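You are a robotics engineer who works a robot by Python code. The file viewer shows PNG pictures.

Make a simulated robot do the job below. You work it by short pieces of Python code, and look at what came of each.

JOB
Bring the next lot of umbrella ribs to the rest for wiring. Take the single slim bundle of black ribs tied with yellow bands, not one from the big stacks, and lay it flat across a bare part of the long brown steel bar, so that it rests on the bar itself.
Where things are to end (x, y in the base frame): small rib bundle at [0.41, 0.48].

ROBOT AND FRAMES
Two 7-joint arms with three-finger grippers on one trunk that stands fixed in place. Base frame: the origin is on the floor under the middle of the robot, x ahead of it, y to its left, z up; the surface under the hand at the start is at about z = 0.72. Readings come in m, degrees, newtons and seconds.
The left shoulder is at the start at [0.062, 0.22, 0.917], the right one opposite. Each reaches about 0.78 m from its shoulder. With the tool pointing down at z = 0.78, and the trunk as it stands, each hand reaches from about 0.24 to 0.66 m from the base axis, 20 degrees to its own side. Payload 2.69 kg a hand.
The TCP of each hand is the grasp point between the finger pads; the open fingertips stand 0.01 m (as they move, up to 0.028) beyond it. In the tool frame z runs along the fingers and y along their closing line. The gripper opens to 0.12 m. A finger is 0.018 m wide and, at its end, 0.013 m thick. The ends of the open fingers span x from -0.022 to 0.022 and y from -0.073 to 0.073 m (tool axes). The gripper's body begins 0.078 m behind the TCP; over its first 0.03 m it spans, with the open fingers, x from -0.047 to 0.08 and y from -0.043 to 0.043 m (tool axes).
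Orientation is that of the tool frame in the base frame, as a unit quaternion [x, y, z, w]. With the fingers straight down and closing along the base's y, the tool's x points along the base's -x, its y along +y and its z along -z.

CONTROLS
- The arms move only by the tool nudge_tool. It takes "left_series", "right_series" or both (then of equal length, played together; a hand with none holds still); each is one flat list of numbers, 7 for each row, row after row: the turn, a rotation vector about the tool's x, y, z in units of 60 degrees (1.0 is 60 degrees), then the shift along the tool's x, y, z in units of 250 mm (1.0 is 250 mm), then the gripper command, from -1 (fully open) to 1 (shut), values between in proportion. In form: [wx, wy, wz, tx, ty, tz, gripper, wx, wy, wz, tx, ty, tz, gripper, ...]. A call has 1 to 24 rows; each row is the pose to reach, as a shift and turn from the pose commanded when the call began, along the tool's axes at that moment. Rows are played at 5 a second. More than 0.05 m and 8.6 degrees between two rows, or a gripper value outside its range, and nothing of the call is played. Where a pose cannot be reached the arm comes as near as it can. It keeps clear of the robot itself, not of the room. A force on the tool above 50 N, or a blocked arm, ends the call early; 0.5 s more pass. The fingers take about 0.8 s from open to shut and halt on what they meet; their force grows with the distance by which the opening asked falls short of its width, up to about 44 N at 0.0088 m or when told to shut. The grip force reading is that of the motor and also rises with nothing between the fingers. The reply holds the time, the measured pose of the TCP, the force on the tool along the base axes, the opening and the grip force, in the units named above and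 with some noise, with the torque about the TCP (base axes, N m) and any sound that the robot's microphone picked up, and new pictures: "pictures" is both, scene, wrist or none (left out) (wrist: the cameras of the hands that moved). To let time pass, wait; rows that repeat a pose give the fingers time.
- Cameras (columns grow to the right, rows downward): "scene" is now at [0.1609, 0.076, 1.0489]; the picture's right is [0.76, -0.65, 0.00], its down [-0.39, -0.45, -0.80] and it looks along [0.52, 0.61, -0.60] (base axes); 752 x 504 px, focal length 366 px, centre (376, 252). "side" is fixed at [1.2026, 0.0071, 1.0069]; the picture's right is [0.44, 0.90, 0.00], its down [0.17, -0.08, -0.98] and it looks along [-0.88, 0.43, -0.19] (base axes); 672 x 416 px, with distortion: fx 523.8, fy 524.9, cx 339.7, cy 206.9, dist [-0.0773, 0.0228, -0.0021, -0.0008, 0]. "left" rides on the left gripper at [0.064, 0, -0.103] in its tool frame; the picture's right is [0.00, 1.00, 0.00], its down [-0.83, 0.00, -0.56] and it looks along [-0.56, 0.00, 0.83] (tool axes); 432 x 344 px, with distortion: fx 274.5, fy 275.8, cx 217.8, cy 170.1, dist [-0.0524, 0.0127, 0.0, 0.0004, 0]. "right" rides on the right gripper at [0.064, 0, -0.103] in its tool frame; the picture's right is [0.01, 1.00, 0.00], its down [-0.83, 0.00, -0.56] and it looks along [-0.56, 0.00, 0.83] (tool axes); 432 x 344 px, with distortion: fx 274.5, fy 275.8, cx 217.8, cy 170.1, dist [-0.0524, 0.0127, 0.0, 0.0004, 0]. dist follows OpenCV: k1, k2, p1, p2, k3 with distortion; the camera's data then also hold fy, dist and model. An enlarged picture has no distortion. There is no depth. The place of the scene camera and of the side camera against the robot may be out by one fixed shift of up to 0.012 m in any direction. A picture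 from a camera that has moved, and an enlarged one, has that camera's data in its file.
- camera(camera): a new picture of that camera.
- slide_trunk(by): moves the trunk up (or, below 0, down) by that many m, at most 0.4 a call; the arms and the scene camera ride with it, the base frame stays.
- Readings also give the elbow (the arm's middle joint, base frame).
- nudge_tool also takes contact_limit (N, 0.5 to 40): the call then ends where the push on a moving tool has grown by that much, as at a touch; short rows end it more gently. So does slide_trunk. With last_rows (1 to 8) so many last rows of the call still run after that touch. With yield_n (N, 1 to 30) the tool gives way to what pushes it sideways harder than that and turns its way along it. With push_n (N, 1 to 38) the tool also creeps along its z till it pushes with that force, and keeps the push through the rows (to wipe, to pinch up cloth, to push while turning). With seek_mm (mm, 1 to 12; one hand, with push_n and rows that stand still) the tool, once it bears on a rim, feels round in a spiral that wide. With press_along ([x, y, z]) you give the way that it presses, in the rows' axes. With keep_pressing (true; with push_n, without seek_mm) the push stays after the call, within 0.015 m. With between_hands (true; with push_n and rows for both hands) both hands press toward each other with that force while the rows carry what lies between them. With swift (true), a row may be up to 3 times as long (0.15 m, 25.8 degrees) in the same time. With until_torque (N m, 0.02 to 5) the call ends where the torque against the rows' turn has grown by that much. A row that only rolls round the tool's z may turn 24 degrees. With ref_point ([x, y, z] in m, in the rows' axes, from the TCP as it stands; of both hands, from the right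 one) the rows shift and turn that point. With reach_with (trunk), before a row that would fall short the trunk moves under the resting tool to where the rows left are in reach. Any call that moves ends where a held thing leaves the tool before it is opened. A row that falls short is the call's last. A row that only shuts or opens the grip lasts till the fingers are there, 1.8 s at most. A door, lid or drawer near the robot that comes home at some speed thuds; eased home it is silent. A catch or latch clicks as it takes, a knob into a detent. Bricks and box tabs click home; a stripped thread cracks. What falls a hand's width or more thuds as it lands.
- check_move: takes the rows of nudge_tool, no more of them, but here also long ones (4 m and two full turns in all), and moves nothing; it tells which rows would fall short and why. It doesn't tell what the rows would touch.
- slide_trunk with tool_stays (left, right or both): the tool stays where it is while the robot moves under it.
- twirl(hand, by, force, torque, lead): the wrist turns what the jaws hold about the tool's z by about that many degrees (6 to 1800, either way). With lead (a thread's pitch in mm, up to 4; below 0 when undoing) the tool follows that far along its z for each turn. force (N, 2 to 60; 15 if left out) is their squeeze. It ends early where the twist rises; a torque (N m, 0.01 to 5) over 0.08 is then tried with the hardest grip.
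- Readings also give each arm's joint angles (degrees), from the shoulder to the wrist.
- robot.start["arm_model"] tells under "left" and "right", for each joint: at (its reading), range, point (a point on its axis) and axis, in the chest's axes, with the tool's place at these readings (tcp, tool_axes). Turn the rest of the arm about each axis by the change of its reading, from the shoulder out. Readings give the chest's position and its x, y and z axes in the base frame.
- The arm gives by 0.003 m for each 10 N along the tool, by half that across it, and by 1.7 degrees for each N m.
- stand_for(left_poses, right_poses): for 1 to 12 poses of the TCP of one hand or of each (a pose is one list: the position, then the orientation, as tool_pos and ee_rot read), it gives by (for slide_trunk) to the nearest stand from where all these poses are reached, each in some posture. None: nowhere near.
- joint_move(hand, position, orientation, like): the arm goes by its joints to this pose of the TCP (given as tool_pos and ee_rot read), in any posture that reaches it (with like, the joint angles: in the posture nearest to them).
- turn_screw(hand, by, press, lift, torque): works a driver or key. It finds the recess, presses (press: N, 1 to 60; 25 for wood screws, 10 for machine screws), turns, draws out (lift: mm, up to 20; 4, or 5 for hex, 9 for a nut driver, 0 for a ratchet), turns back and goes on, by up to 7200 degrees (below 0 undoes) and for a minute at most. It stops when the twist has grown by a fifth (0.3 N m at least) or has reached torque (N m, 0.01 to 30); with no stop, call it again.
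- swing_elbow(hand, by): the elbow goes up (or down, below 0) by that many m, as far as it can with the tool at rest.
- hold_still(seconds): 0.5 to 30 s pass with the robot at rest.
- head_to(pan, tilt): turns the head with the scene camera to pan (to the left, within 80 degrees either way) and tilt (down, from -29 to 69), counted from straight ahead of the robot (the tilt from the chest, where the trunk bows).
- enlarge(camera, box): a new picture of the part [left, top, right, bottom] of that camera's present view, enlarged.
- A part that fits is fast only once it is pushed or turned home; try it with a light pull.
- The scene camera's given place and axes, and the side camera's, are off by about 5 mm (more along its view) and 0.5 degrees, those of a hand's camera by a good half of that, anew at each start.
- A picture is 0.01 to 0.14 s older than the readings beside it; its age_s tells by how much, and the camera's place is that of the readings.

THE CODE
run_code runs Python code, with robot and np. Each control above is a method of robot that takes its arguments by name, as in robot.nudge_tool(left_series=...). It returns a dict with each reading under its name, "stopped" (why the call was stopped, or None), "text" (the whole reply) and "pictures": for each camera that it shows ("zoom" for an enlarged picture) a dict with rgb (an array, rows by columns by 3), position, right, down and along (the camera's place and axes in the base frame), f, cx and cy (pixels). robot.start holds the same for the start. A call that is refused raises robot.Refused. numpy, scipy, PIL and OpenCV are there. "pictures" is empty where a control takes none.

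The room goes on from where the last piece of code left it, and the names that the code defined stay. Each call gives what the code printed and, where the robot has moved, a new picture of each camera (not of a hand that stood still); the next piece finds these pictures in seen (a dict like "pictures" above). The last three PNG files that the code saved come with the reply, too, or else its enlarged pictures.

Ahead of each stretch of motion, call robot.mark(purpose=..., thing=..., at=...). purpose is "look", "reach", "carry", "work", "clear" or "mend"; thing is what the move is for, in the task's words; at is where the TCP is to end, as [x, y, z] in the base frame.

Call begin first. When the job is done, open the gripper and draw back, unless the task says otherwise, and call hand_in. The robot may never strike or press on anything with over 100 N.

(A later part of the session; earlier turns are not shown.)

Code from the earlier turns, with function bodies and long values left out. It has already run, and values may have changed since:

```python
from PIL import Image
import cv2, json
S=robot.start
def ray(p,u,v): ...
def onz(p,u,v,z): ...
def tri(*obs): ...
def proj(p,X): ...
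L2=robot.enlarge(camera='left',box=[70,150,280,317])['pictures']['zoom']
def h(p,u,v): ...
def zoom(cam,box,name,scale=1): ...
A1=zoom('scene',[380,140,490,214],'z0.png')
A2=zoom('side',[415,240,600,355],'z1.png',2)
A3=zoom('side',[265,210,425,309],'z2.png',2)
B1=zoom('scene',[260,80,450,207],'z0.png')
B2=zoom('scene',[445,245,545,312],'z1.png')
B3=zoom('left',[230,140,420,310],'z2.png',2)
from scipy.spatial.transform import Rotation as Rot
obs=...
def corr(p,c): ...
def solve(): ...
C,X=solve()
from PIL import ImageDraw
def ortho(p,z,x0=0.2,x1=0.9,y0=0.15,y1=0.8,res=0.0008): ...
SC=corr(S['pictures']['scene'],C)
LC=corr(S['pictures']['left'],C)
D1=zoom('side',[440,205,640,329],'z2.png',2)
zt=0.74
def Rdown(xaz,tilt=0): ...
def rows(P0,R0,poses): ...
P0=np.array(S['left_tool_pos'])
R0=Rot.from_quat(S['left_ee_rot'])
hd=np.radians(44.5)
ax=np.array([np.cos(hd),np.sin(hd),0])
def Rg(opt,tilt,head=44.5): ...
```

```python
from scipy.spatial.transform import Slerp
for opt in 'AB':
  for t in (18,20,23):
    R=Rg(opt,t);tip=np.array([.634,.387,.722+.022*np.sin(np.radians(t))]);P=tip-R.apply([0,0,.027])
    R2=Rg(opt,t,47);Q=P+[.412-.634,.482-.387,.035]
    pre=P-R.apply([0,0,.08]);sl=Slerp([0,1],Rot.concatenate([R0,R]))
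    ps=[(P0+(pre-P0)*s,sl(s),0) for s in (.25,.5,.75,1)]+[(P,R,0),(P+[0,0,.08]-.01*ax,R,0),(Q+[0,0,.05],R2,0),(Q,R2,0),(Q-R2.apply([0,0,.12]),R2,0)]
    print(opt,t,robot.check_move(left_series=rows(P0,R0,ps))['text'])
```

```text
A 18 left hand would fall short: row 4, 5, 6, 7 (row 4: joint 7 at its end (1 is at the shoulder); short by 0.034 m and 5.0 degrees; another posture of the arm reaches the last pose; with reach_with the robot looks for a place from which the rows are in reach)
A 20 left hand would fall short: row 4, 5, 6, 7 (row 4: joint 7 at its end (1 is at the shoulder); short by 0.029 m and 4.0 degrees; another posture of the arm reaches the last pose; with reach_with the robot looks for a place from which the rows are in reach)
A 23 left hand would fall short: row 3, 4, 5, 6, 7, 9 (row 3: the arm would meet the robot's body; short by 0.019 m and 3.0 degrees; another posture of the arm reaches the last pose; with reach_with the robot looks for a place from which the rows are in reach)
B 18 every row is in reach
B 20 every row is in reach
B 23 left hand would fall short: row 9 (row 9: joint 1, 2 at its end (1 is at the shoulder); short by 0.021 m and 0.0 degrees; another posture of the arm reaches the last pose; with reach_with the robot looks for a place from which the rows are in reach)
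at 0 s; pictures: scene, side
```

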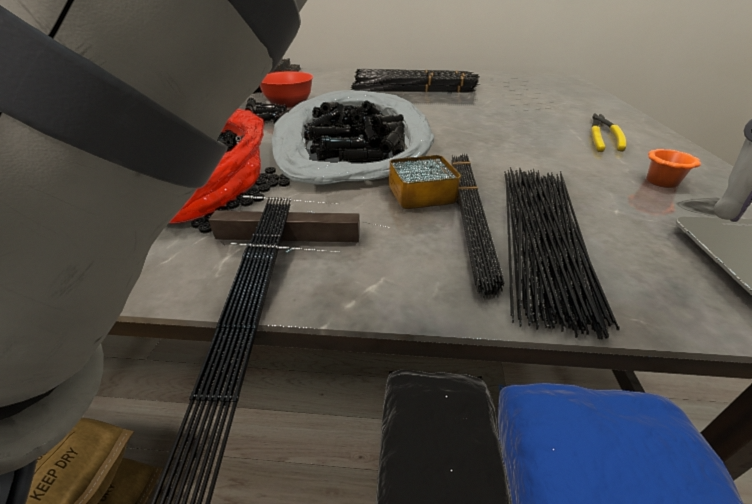

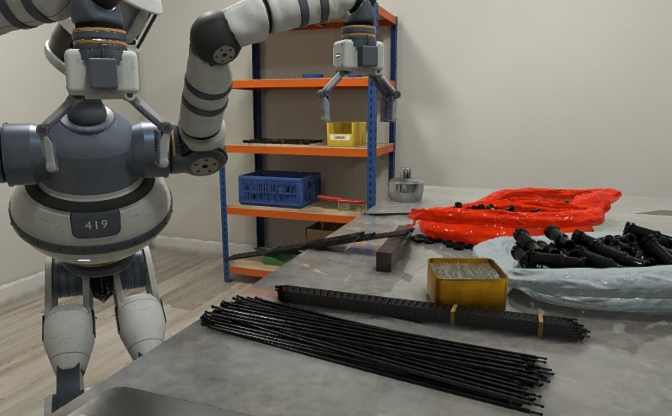

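```python
def ease(n,ramp=.2):
    t=(np.arange(n)+.5)/n;v=np.minimum(1,np.minimum(t,1-t)/ramp);return np.cumsum(v)/v.sum()
cmd={'P':P0.copy(),'R':R0,'g':-1.0}
def play(ps,**kw):
    r=robot.nudge_tool(left_series=rows(cmd['P'],cmd['R'],ps),**kw)
    cmd.update(P=np.array(ps[-1][0]),R=ps[-1][1],g=ps[-1][2])
    if r['stopped']: cmd.update(P=np.array(r['left_tool_pos']),R=Rot.from_quat(r['left_ee_rot']))
    print('\n'.join(l for l in r['text'].split('\n') if not l.startswith('right_')))
    return r
T=18.5
RG=Rg('B',T);tip=np.array([.634,.387,.722+.022*np.sin(np.radians(T))]);PG=tip-RG.apply([0,0,.027])
pre=PG-RG.apply([0,0,.07]);sl=Slerp([0,1],Rot.concatenate([R0,RG]))
ctrl=pre-RG.apply([0,0,.11])
ps=[((1-s)**2*P0+2*s*(1-s)*ctrl+s*s*pre,sl(min(s,1)),-1+1.2*s) for s in ease(21)]
c=robot.check_move(left_series=rows(P0,R0,ps))['text'];print(c)
if c.startswith('every'):
    robot.mark(purpose='reach',thing='slim bundle of black ribs',at=PG.tolist())
    r=play(ps)
```

```text
every row is in reach
time_s: 4.5
left_tool_pos: [0.6125, 0.3676, 0.8226]
left_ee_rot: [0.914, 0.373, 0.15, -0.06]
left_force: [-0.2, -0.3, -0.7]
left_ft_torque: [-0.01, -0.01, -0.03]
left_gripper_width: 0.0486
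left_grasp_force: 0.0
left_joint angles: [143.7, -14.4, -69.5, 56.1, -117.8, 72.0, 6.7]
left_elbow: [0.3326, 0.1761, 1.0205]
left joints allow a turn about the tool's z of: [190.0, -160.0]
trunk travel left (down, up): [-0.288, 0.149]
chest position: [0.045, -0.0001, 0.9264]
chest axes: [[0.853, 0.0, -0.522], [0.0, 1.0, 0.0], [0.522, 0.0, 0.853]]
head pan, tilt: [49.6, 36.6]
at 4 s; pictures: scene, left, side
```

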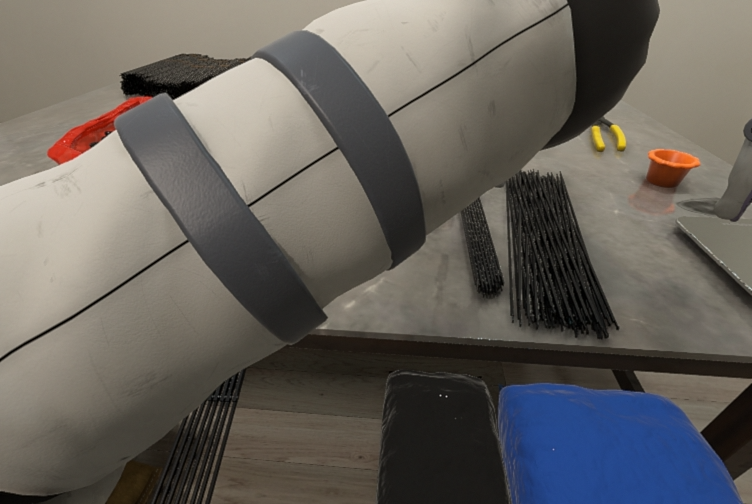

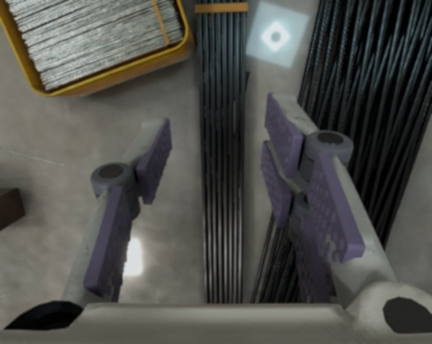

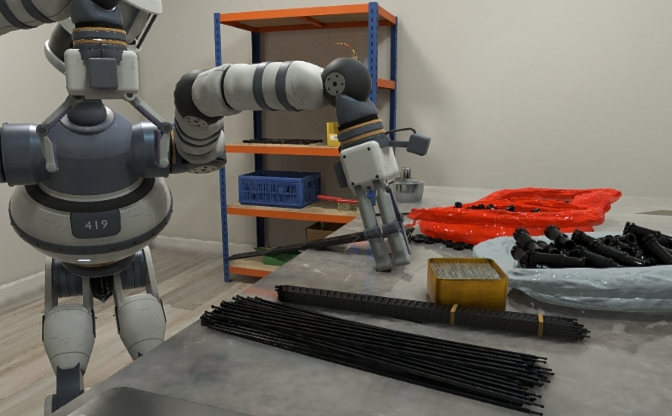

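```python
W0=seen['left'];W0['cam']='left'
E1=zoom('left',[160,0,310,120],'z0.png',2);E1['cam']='left'
E2=zoom('side',[350,240,480,330],'z1.png',2);E2['cam']='side'
E3=zoom('left',[120,80,340,310],'z2.png',2);E3['cam']='left'
print(cmd['P'])
```

```text
[0.61204718 0.36542703 0.8209681 ]
at 4 s; pictures: z0.png, z1.png, z2.png
```

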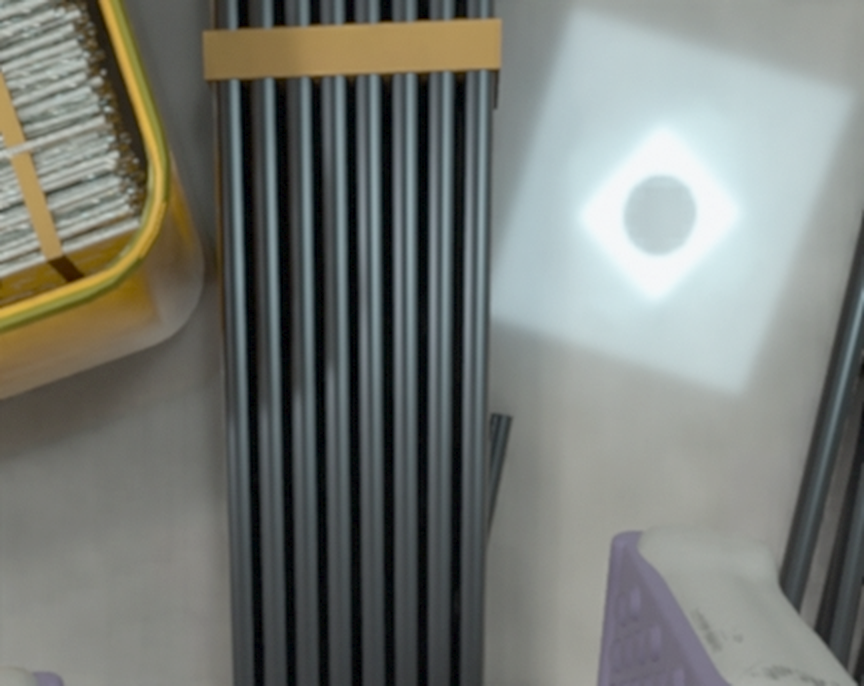

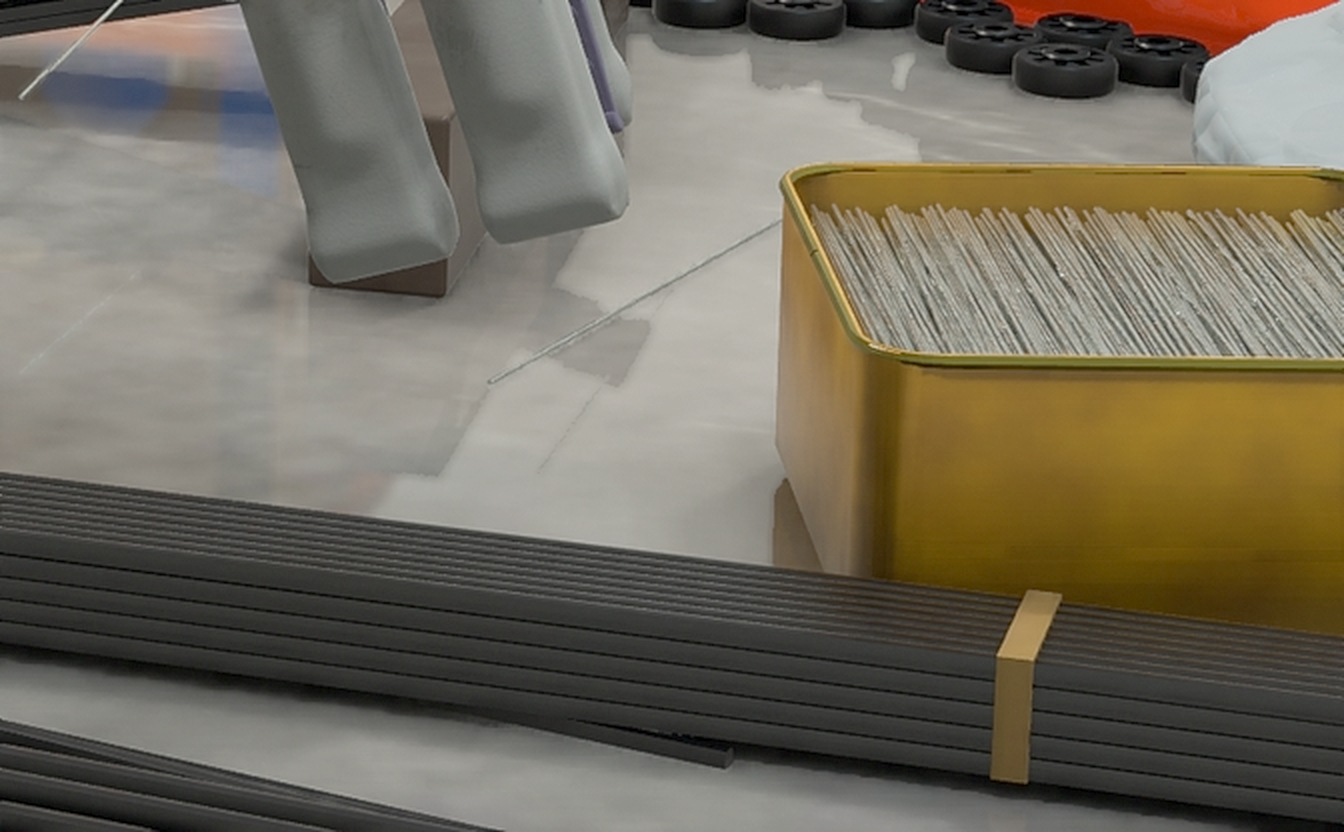

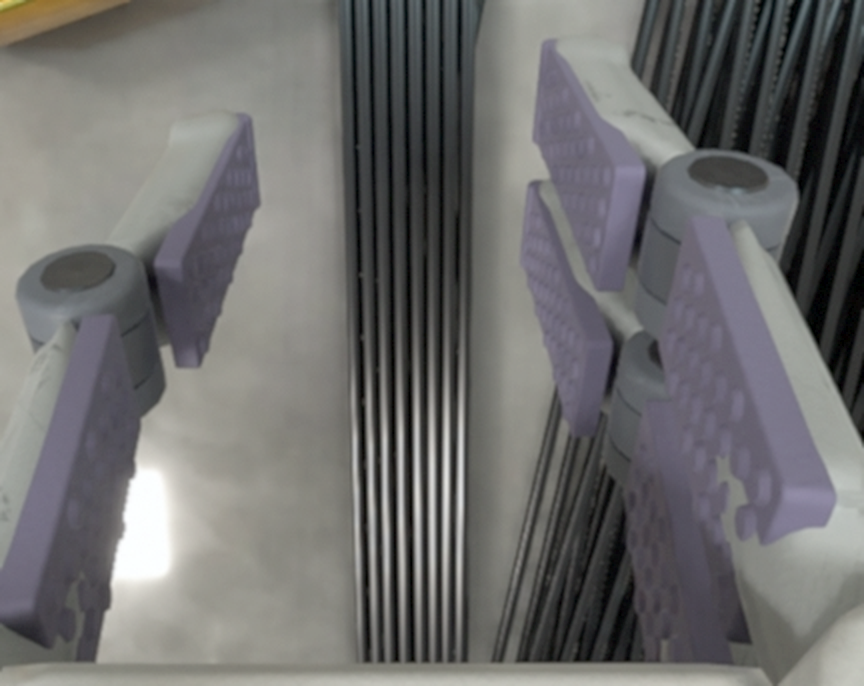

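```python
obs['nbR'].append(h(E1,501,44));obs['nbR'].append(h(E2,1016,658))
obs['nbL']=[h(E1,204,55),h(E2,1045,592),h(A2,291,454)]
obs['stray']=[h(E1,512,415),h(E2,727,754)]
C,X=solve()
c0=np.array([.634,.387,0]);lf=np.array([-ax[1],ax[0],0])
def bl(P): d=np.array(P)-c0;return np.round([d@ax,d@lf,d[2]],4)
def oz(p,u,v,z): p,u,v=h(p,u,v);return onz(corr(p,C),u,v,z)
zt=X['nbR'][2]
for p,u,v in [(E1,204,55),(E1,501,44),(E1,232,680),(E1,484,680),(E3,346,200),(E3,472,200),(E3,358,655),(E3,467,655)]: print(bl(oz(p,u,v,zt)))
print('stack',[bl(oz(p,u,v,.723)) for p,u,v in [(E1,780,575),(E1,860,220),(E3,495,655),(E3,553,385)]])
print('tin',[bl(oz(p,u,v,z)) for p,u,v,z in [(E1,0,332,.771),(E1,110,293,.771),(E1,168,190,.771),(E1,0,396,.72),(E1,150,345,.72)]])
Pm=np.array(r['left_tool_pos']);Rm=Rot.from_quat(r['left_ee_rot'])
print('tcp',bl(Pm),bl(cmd['P']),np.degrees((cmd['R'].inv()*Rm).as_rotvec()))
# fingertips in tool frame, from side cam (plane y=+0.033) and wrist cam (plane y=+-0.0243)
for p,u,v,y in [(E2,330,281,.035),(E2,448,258,.035),(E2,500,243,.035),(E2,620,218,.035),(E3,544,41,.0243),(E3,533,137,.0243),(E3,529,183,.0243),(E3,521,260,.0243),(E3,251,116,-.0243),(E3,260,203,-.0243)]:
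    p,u,v=h(p,u,v);o,d=ray(corr(p,C),u,v);o=Rm.inv().apply(o-Pm);d=Rm.inv().apply(d);q=o+d*(y-o[1])/d[1];print(q.round(4),bl(Pm+Rm.apply(q)))
```

```text
cost 20.008050923208295
[[ 0.0059  0.0051 -0.0138  0.0013  0.0004  0.0018]
 [-0.0007 -0.0068 -0.0028  0.0013 -0.0003 -0.0012]
 [ 0.0001  0.0005 -0.0011 -0.0021 -0.0003 -0.0013]
 [ 0.0004  0.0005 -0.0006 -0.0004  0.0006 -0.0001]]
bRNT [0.4403 0.4398 0.755 ]
bRFT [0.4563 0.4592 0.755 ]
bLNT [0.2776 0.5879 0.7549]
bLFT [0.2949 0.6079 0.7551]
bRNB [0.4382 0.4408 0.72  ]
bLNB [0.2775 0.5889 0.7202]
fbR [0.7661 0.4914 0.7403]
fbL [0.7417 0.5156 0.7393]
nbR [0.6876 0.4135 0.7406]
w1 [0.444  0.4904 0.763 ]
w1L [0.337  0.5939 0.7709]
w2 [0.3846 0.4053 0.7483]
w2L [0.278  0.5097 0.7548]
w3 [0.5018 0.4418 0.7205]
tipR [0.39   0.5441 0.7686]
st1 [0.4762 0.2011 0.7184]
st2 [0.4778 0.1922 0.7185]
st3 [0.4983 0.2074 0.7261]
nbL [0.6626 0.4387 0.7377]
stray [0.6621 0.3823 0.7222]
[0.0559 0.0166 0.7406]
[ 0.0568 -0.0186  0.7406]
[-0.0173  0.015   0.7406]
[-0.0175 -0.018   0.7406]
[-0.038   0.0143  0.7406]
[-0.0382 -0.0178  0.7406]
[-0.1762  0.0138  0.7406]
[-0.1765 -0.0189  0.7406]
stack [array([-0.0047, -0.061 ,  0.723 ]), array([ 0.0408, -0.0684,  0.723 ]), array([-0.1918, -0.0298,  0.723 ]), array([-0.097 , -0.0445,  0.723 ])]
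tin [array([0.0215, 0.0367, 0.771 ]), array([0.0252, 0.0249, 0.771 ]), array([0.035 , 0.0185, 0.771 ]), array([0.0199, 0.0474, 0.72  ]), array([0.0263, 0.0265, 0.72  ])]
tcp [-0.0289  0.0012  0.8226] [-0.0308 -0.      0.821 ] [-0.15881657  0.0879121   0.07374542]
[-0.0214  0.035   0.0264] [-0.0409 -0.0338  0.7908]
[-0.0032  0.035   0.0269] [-0.0235 -0.0338  0.7962]
[0.0049 0.035  0.0264] [-0.016  -0.0338  0.7992]
[0.0229 0.035  0.0267] [ 0.0012 -0.0339  0.8047]
[0.0216 0.0243 0.0274] [ 2.000e-04 -2.320e-02  8.035e-01]
[0.0035 0.0243 0.0288] [-0.0165 -0.0232  0.7965]
[-0.0055  0.0243  0.0282] [-0.0252 -0.0231  0.7941]
[-0.023   0.0243  0.0286] [-0.0416 -0.0231  0.7882]
[ 0.0124 -0.0243  0.0182] [-0.0114  0.0255  0.8093]
[-0.0036 -0.0243  0.0176] [-0.0267  0.0255  0.8047]
at 4 s; pictures: none, as the robot has not moved
```

```python
def hc(p,u,v): p,u,v=h(p,u,v);return corr(p,C),u,v
q,e=tri(hc(E3,251,116),hc(E2,616,131));print(Rm.inv().apply(q-Pm).round(4),e)
print(Rm.inv().apply(W0['position']-Pm),Rm.inv().apply(W0['along']),Rm.inv().apply(W0['right']))
F1=zoom('side',[365,235,425,280],'z1.png',2);F1['cam']='side'
```

```text
[ 0.0084 -0.026   0.027 ] [0.0001, 0.0001]
[ 0.06502012 -0.00074732 -0.10463429] [-5.54331272e-01  3.84768520e-05  8.32215537e-01] [-0.00478225  0.99997398 -0.00327678]
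at 4 s; pictures: z1.png
```

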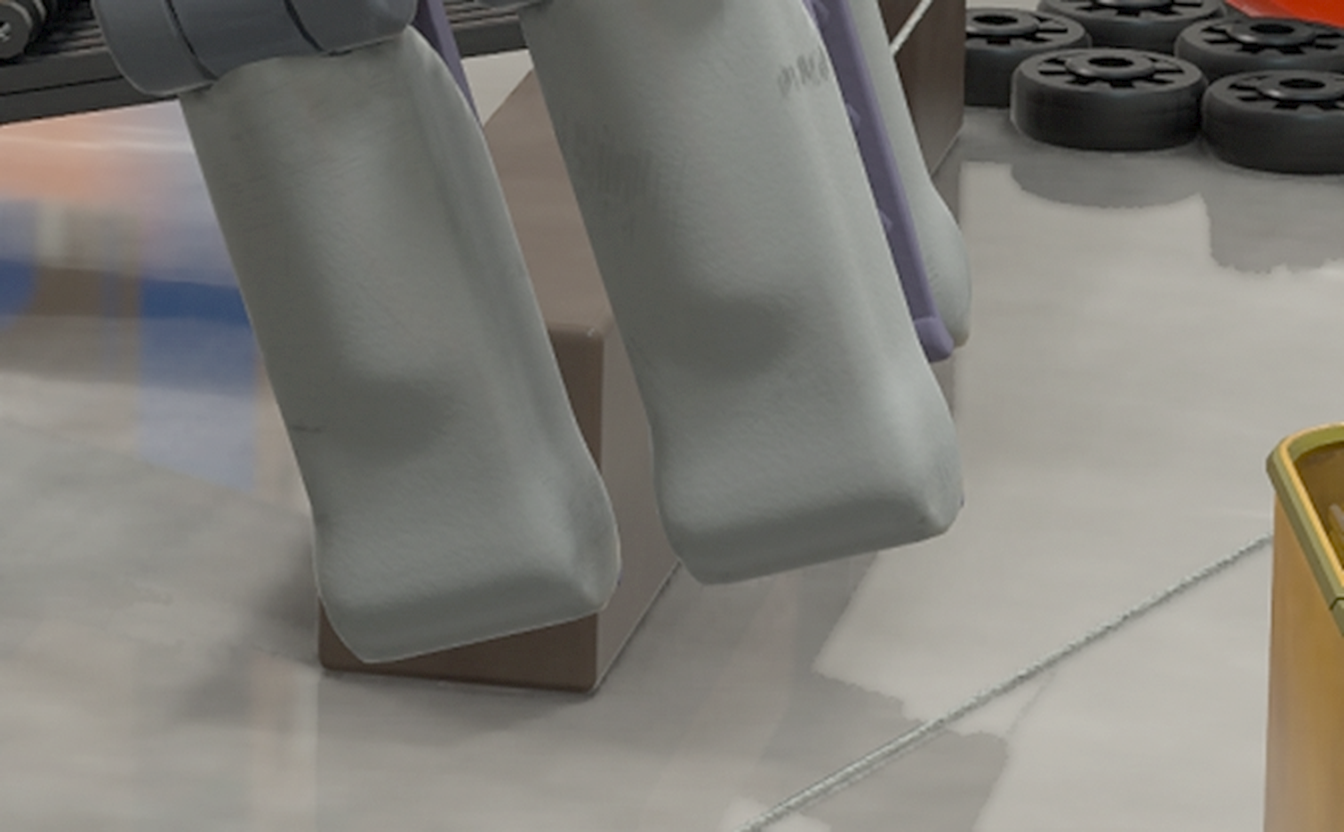

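```python
def avg(n=25):
    rs=[robot.camera(camera='left') for _ in range(n)]
    if 'left_force' not in rs[0]: print(rs[0]['text']);return None
    o={k:np.array([x[k] for x in rs]) for k in ('left_force','left_ft_torque','left_tool_pos','left_ee_rot')}
    print({k:(v.mean(0).round(4).tolist(),v.std(0).round(4).tolist()) for k,v in o.items()},rs[0].get('time_s'),rs[-1].get('time_s'))
    return {k:v.mean(0) for k,v in o.items()}
base=avg(4)
PG2=PG-.002*ax-.002*lf;PG2[2]=.754
a=cmd['P'].copy()
robot.mark(purpose='reach',thing='slim bundle of black ribs',at=PG2.tolist())
r=play([(a+(PG2-a)*s,RG,.2) for s in ease(8,.3)],contact_limit=8)
```

```text
taken
time_s: 8.0
left_tool_pos: [0.6283, 0.3793, 0.7535]
left_ee_rot: [0.913, 0.374, 0.15, -0.06]
left_force: [0.2, -0.6, -0.7]
left_ft_torque: [0.0, 0.01, -0.01]
left_gripper_width: 0.0486
left_grasp_force: 0.0
left_joint angles: [135.8, -11.0, -68.1, 51.7, -115.4, 65.9, 8.4]
left_elbow: [0.3492, 0.1909, 0.9794]
left joints allow a turn about the tool's z of: [190.0, -160.0]
trunk travel left (down, up): [-0.288, 0.149]
chest position: [0.045, -0.0001, 0.9264]
chest axes: [[0.8529, 0.0, -0.522], [0.0, 1.0, 0.0], [0.522, 0.0, 0.8529]]
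head pan, tilt: [49.6, 36.6]
at 8 s; pictures: scene, left, side
```

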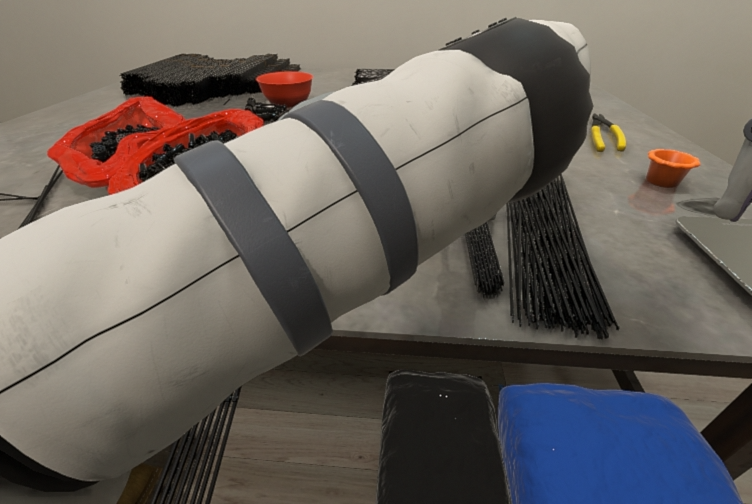

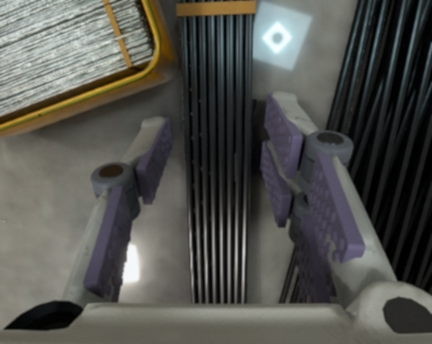

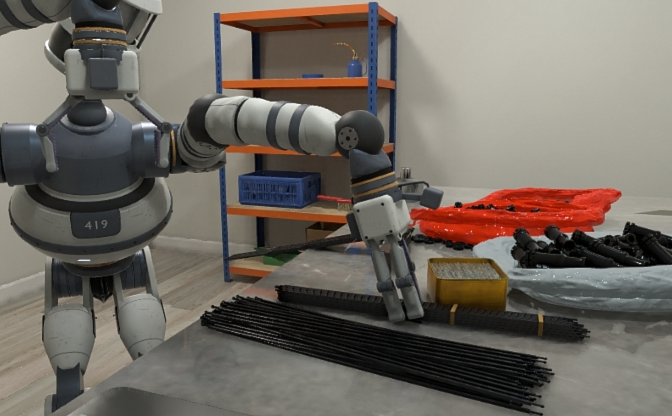

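```python
G0=zoom('side',[370,285,450,335],'z0.png',2);G0['cam']='side'
r=play([(PG2,RG,1.0)])
G1=zoom('side',[370,285,450,335],'z1.png',2);G1['cam']='side'
```

```text
time_s: 9.2
left_tool_pos: [0.6275, 0.379, 0.7551]
left_ee_rot: [0.914, 0.373, 0.15, -0.062]
left_force: [-0.1, 0.4, -0.6]
left_mean force: [-0.19, 0.1, 0.41]
left_ft_torque: [-0.07, -0.03, 0.01]
left_gripper_width: 0.0345
left_grasp_force: 43.9
left_joint angles: [135.7, -11.0, -68.3, 51.3, -115.6, 66.2, 8.6]
left_elbow: [0.3459, 0.1906, 0.9779]
left joints allow a turn about the tool's z of: [190.0, -160.0]
trunk travel left (down, up): [-0.288, 0.149]
chest position: [0.0449, -0.0001, 0.9264]
chest axes: [[0.853, 0.0, -0.5219], [0.0, 1.0, 0.0], [0.5219, 0.0, 0.853]]
head pan, tilt: [49.6, 36.6]
at 9 s; pictures: scene, left, side, z0.png, z1.png
```

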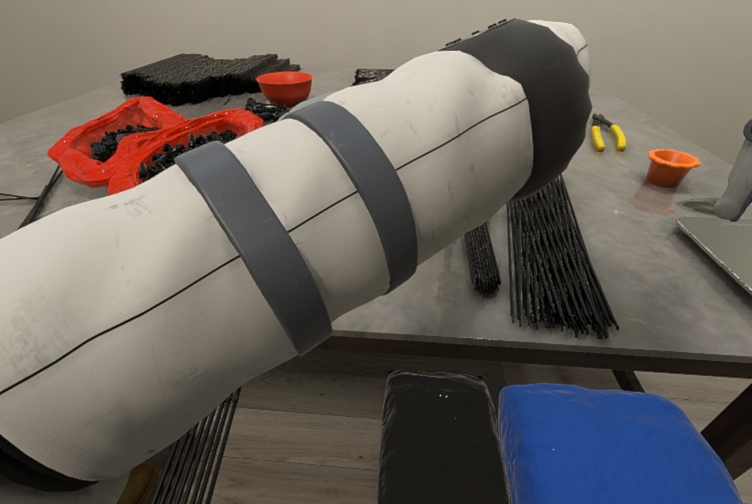

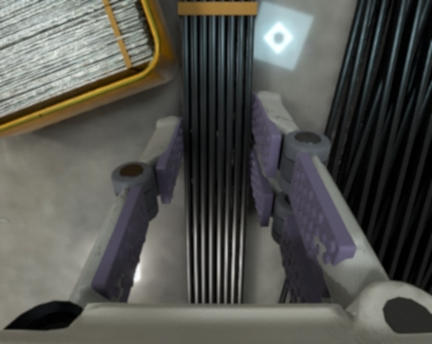

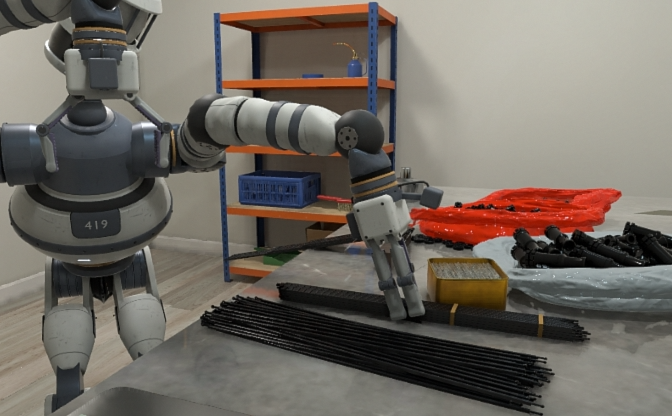

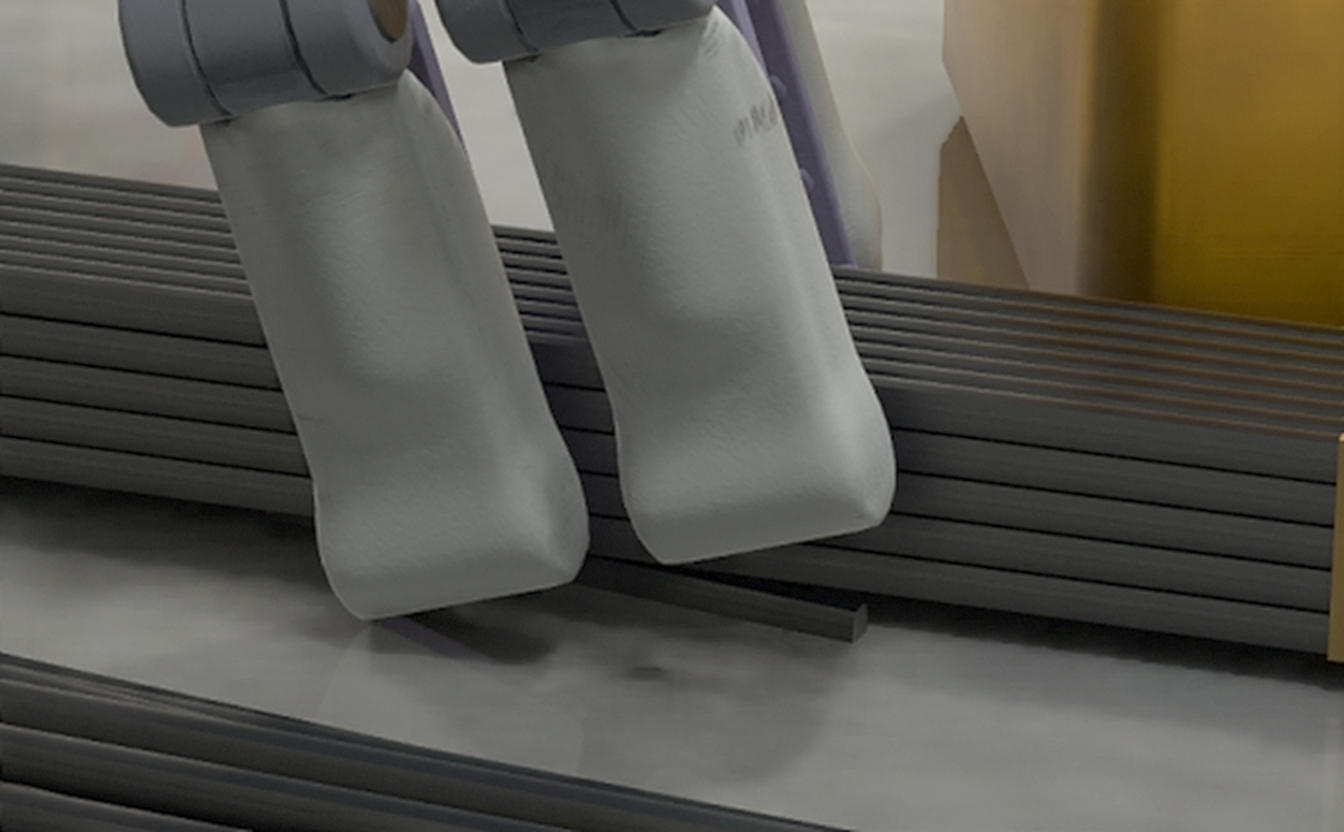

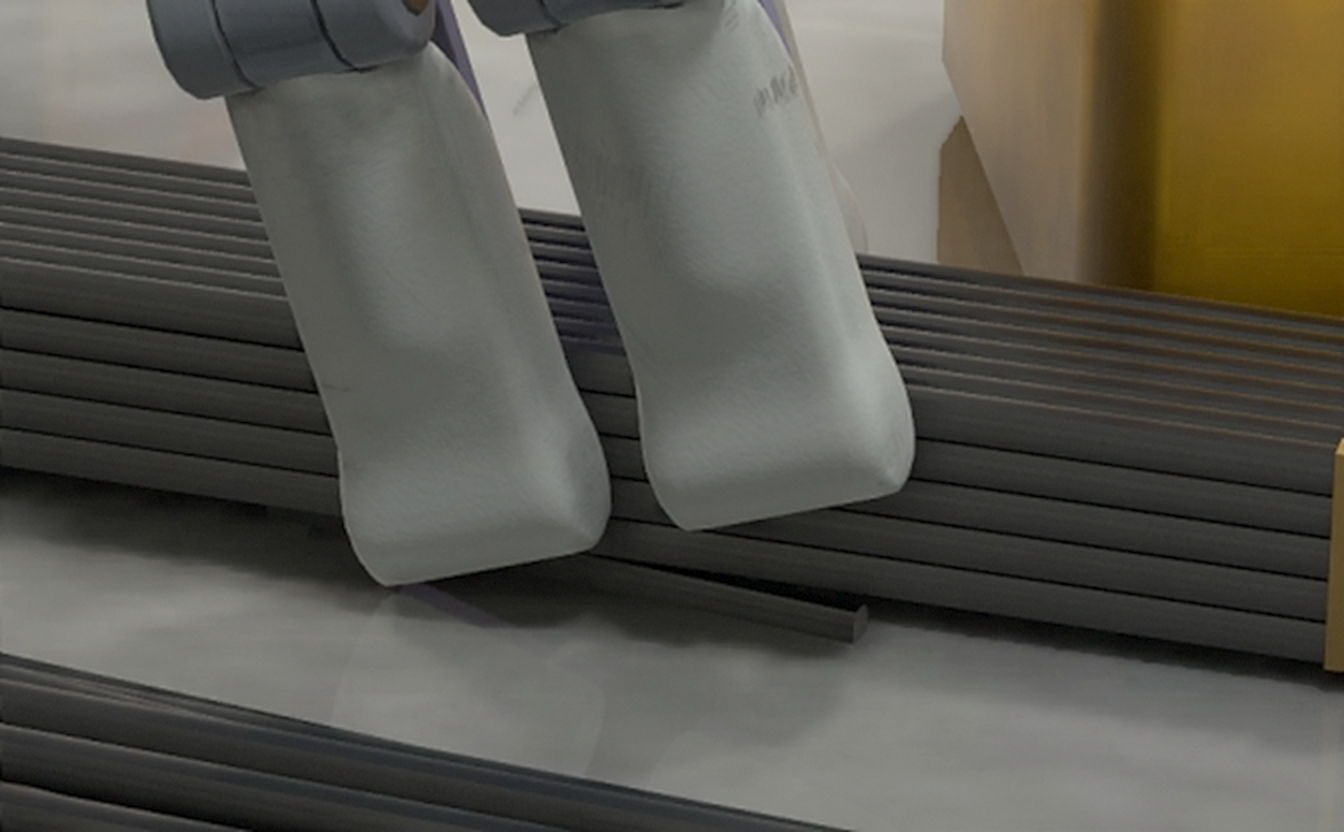

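```python
up=PG2+[0,0,.085]-.012*ax-.003*lf
ps=[(PG2+np.array([0,0,.085])*s-.012*ax*s-.003*lf*min(1,3*s),RG,1.0) for s in ease(7,.35)]
c=robot.check_move(left_series=rows(cmd['P'],cmd['R'],ps))['text'];print(c)
if c.startswith('every'):
    robot.mark(purpose='carry',thing='slim bundle of black ribs',at=[.406,.473,.79])
    r=play(ps)
    H1=zoom('side',[260,160,620,383],'z0.png',2);H1['cam']='side'
```

```text
every row is in reach
time_s: 10.9
left_tool_pos: [0.6227, 0.3682, 0.8396]
left_ee_rot: [0.914, 0.373, 0.148, -0.062]
left_force: [-0.7, 0.2, -3.0]
left_ft_torque: [-0.04, 0.04, -0.02]
left_gripper_width: 0.0345
left_grasp_force: 44.0
left_joint angles: [144.2, -10.3, -68.8, 46.6, -121.4, 75.6, 11.8]
left_elbow: [0.3322, 0.1924, 1.0175]
left joints allow a turn about the tool's z of: [190.0, -160.0]
trunk travel left (down, up): [-0.288, 0.149]
chest position: [0.0449, -0.0011, 0.9273]
chest axes: [[0.8524, -0.0001, -0.523], [0.0, 1.0, -0.0002], [0.523, 0.0001, 0.8524]]
head pan, tilt: [49.6, 36.6]
at 11 s; pictures: scene, left, side, z0.png
```

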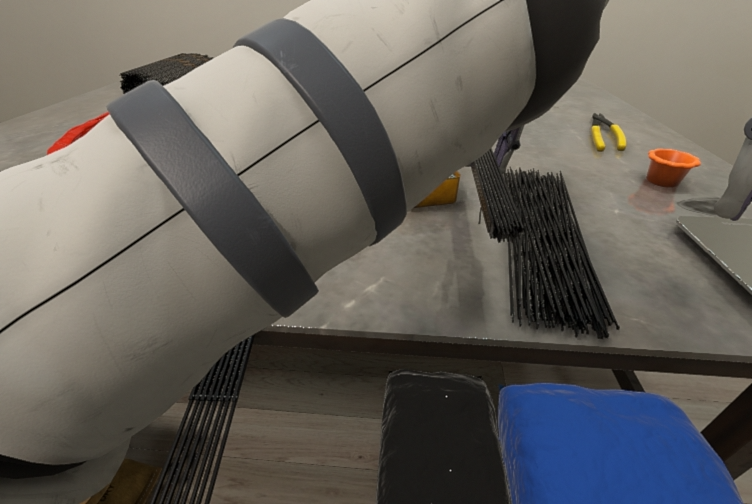

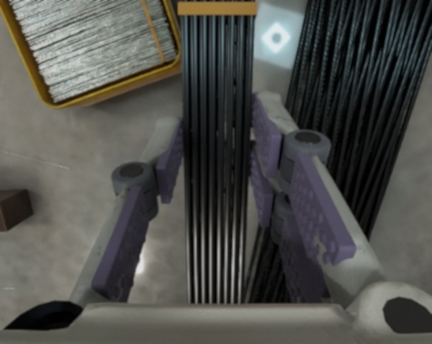

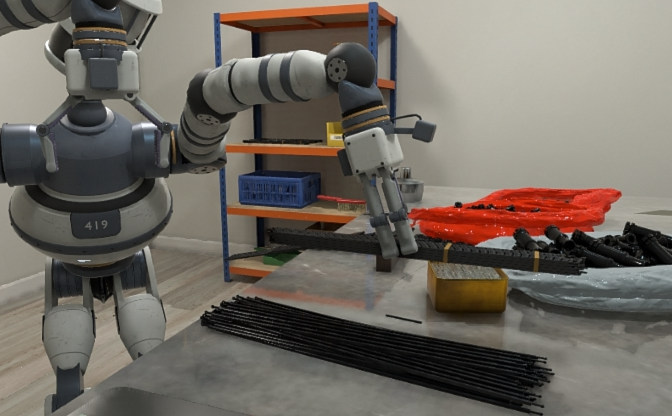

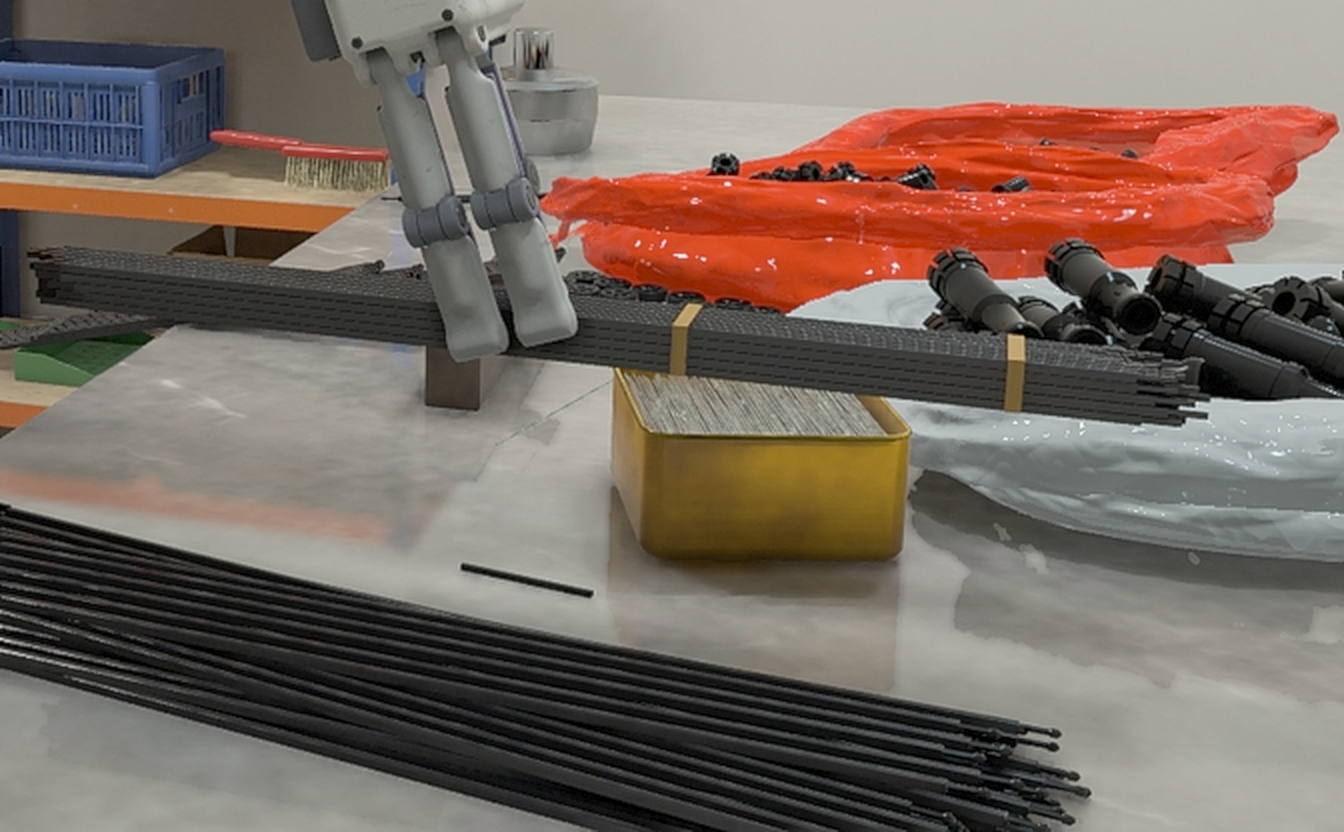

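```python
H2=zoom('side',[255,215,325,258],'z0.png',2);H2['cam']='side'
H3=zoom('side',[520,240,590,283],'z1.png',2);H3['cam']='side'
H4=zoom('scene',[465,195,555,255],'z2.png',1);H4['cam']='scene'
W1=seen['left'];W1['cam']='left'
reads=[(r['left_force'],r['left_ft_torque'])]
```

```text
at 11 s; pictures: z0.png, z1.png, z2.png
```

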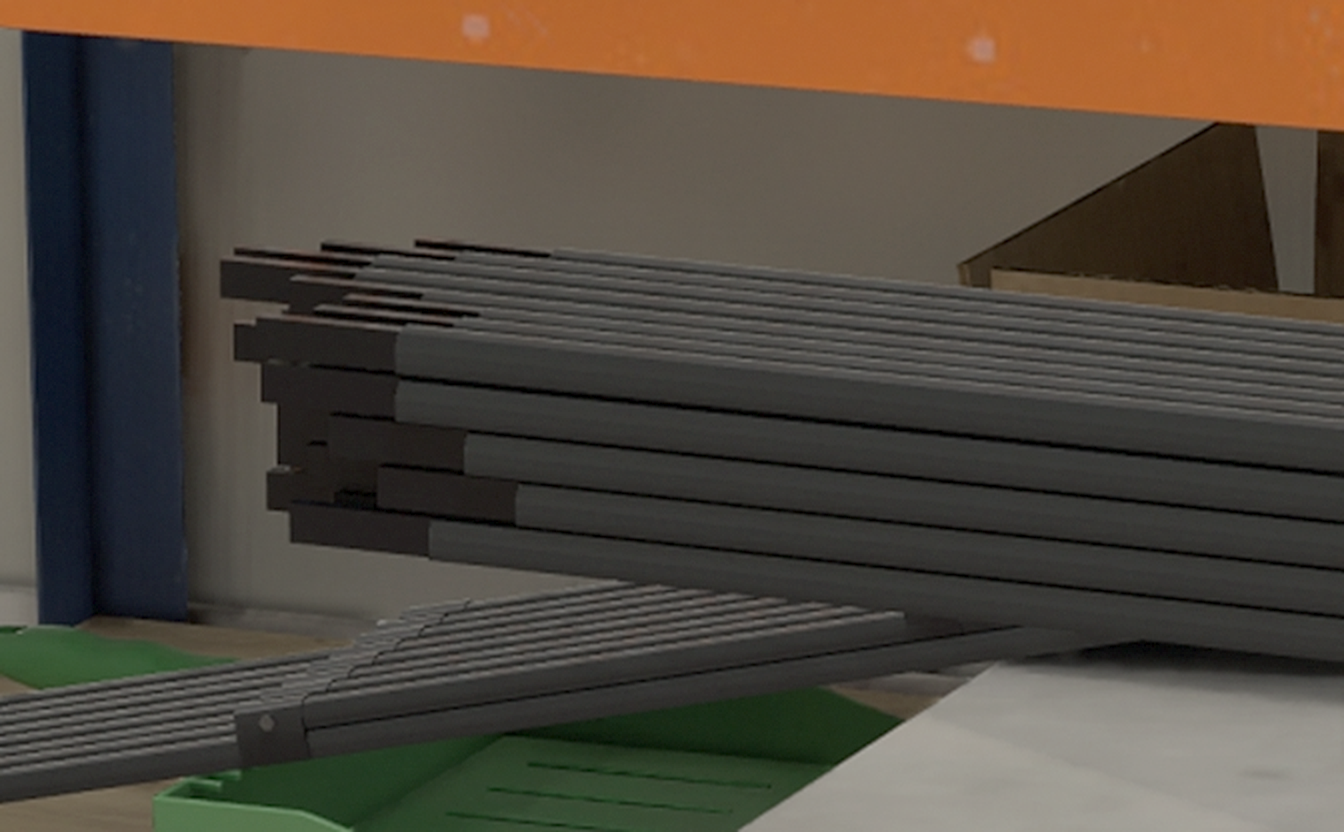

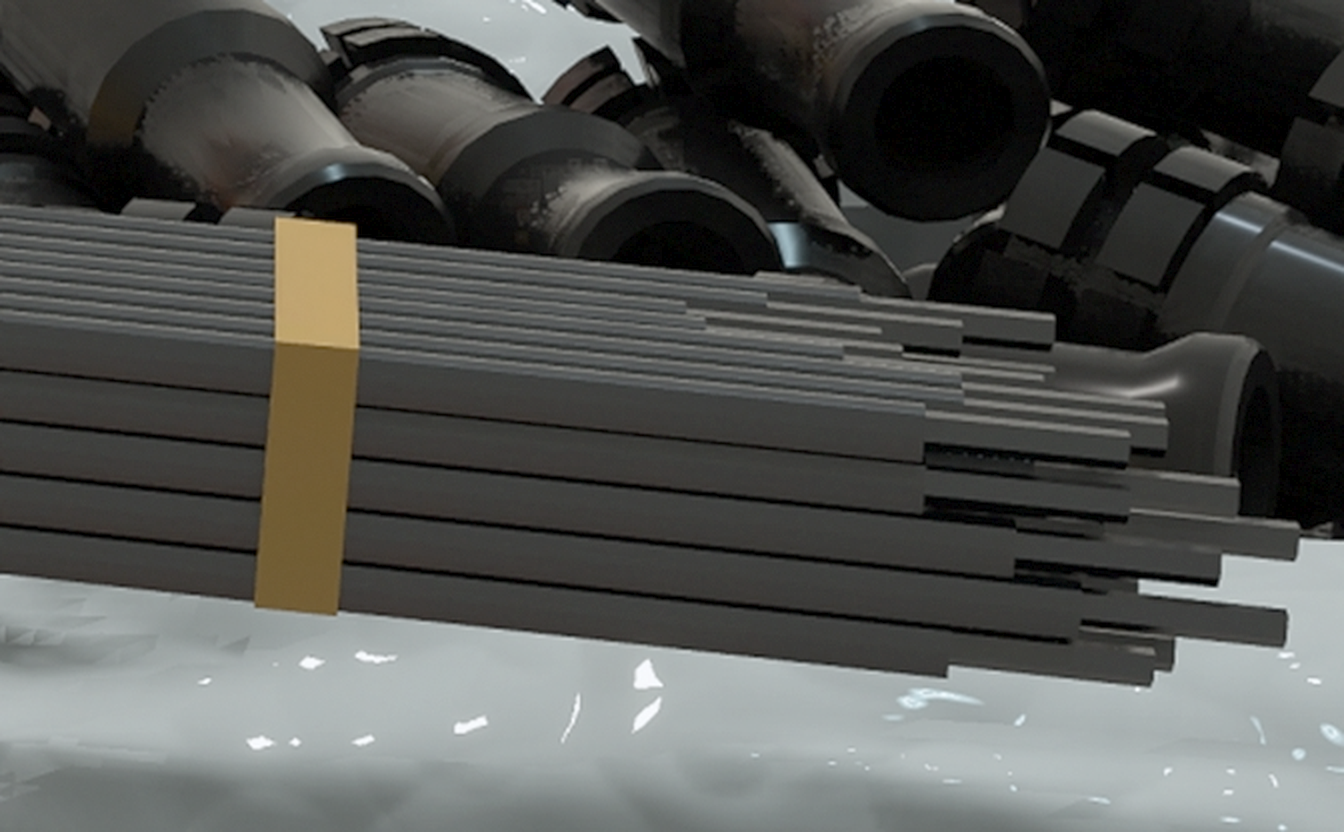

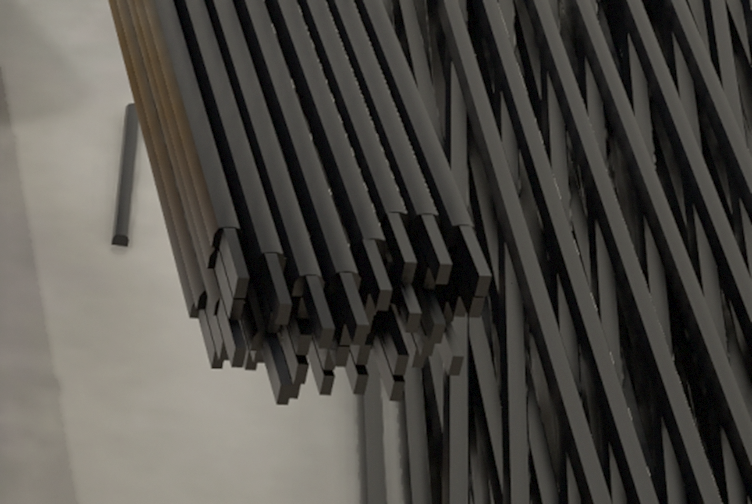

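```python
nb,e=tri((corr(W1,C),257,8.5),hc(H1,680,325));print('near band R',bl(nb),e)
nbl,e=tri((corr(W1,C),178,8),hc(H1,694,305));print('near band L',bl(nbl),e)
ne,e=tri((corr(H4,C),468,226),hc(H2,401,327));print('near end R rib body',bl(ne),e)
nel,e=tri((corr(H4,C),227,228),hc(H2,556,250));print('near end L rib body',bl(nel),e)
print('before',bl(tri((corr(B2,C),433,236),hc(A3,164,678))[0]),bl(tri((corr(B2,C),247,247),hc(A3,222,631))[0]), bl(X['nbR']),bl(X['nbL']),bl(X['fbR']))
d=(nb+.002*lf-ne);d[2]=0;d/=np.linalg.norm(d);print('heading',np.degrees(np.arctan2(d[1],d[0])))
nn=np.array([-d[1],d[0],0])
def onface(p,u,v,P=nb,nn=nn):
    o,dd=ray(*hc(p,u,v));return o+dd*((P-o)@nn)/(dd@nn)
N=[onface(H2,u,v) for u,v in [(397,350),(397,400),(466,452),(518,505),(430,540)]]
Fa=[onface(H3,u,v) for u,v in [(925,437),(925,490),(1016,552),(1080,614),(948,655)]]
for a,b in zip(N,Fa): print(bl(a),bl(b),bl((a+b)/2),np.degrees(np.arcsin((b-a)[2]/np.linalg.norm(b-a))))
print('bottom',bl(onface(H2,430,560)),bl(onface(H3,948,677)),'band',bl(onface(H3,316,346)),bl(onface(H3,296,611)))
top=np.array([onz(corr(H4,C),u,v,ne[2]+(nel[2]-ne[2])*(7-i)/7) for i,(u,v) in enumerate([(227,228),(271,253),(313,276),(347,273),(372,240),(396,213),(429,215),(468,226)])])
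print([bl(t)[0] for t in top],bl(top.mean(0)))
print('cmd',bl(cmd['P']),bl(r['left_tool_pos']))
```

```text
near band R [ 0.0445 -0.023   0.8258] [0.0004, 0.0004]
near band L [0.0449 0.0125 0.8243] [0.0001, 0.0001]
near end R rib body [-0.199  -0.0163  0.8261] [0.0004, 0.0004]
near end L rib body [-0.2008  0.0142  0.8252] [0.0003, 0.0003]
before [-0.1865 -0.0168  0.739 ] [-0.1897  0.0137  0.7371] [ 0.0568 -0.0186  0.7406] [0.0566 0.0168 0.7377] [ 0.1674 -0.0182  0.7403]
heading 43.3910511282113
[-0.198  -0.0183  0.8252] [ 0.192  -0.0259  0.8227] [-0.003  -0.0221  0.8239] -0.36557911745781235
[-0.1981 -0.0183  0.8213] [ 0.1923 -0.0259  0.8192] [-0.0029 -0.0221  0.8203] -0.31311249909281574
[-0.1924 -0.0184  0.8178] [ 0.1979 -0.026   0.8157] [ 0.0027 -0.0222  0.8168] -0.3145481031384995
[-0.1882 -0.0185  0.8142] [ 0.2019 -0.0261  0.812 ] [ 0.0069 -0.0223  0.8131] -0.3117331065782619
[-0.1956 -0.0184  0.8107] [ 0.1945 -0.0259  0.8084] [-6.000e-04 -2.210e-02  8.096e-01] -0.3436368934409936
bottom [-0.1957 -0.0184  0.8092] [ 0.1946 -0.0259  0.8069] band [ 0.1554 -0.0252  0.8248] [ 0.1554 -0.0252  0.8068]
[np.float64(-0.2013), np.float64(-0.2072), np.float64(-0.2124), np.float64(-0.2116), np.float64(-0.2035), np.float64(-0.1968), np.float64(-0.1971), np.float64(-0.1997)] [-0.2037 -0.0012  0.8256]
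cmd [-0.0226 -0.005   0.839 ] [-0.0212 -0.0055  0.8396]
at 11 s; pictures: none, as the robot has not moved
```

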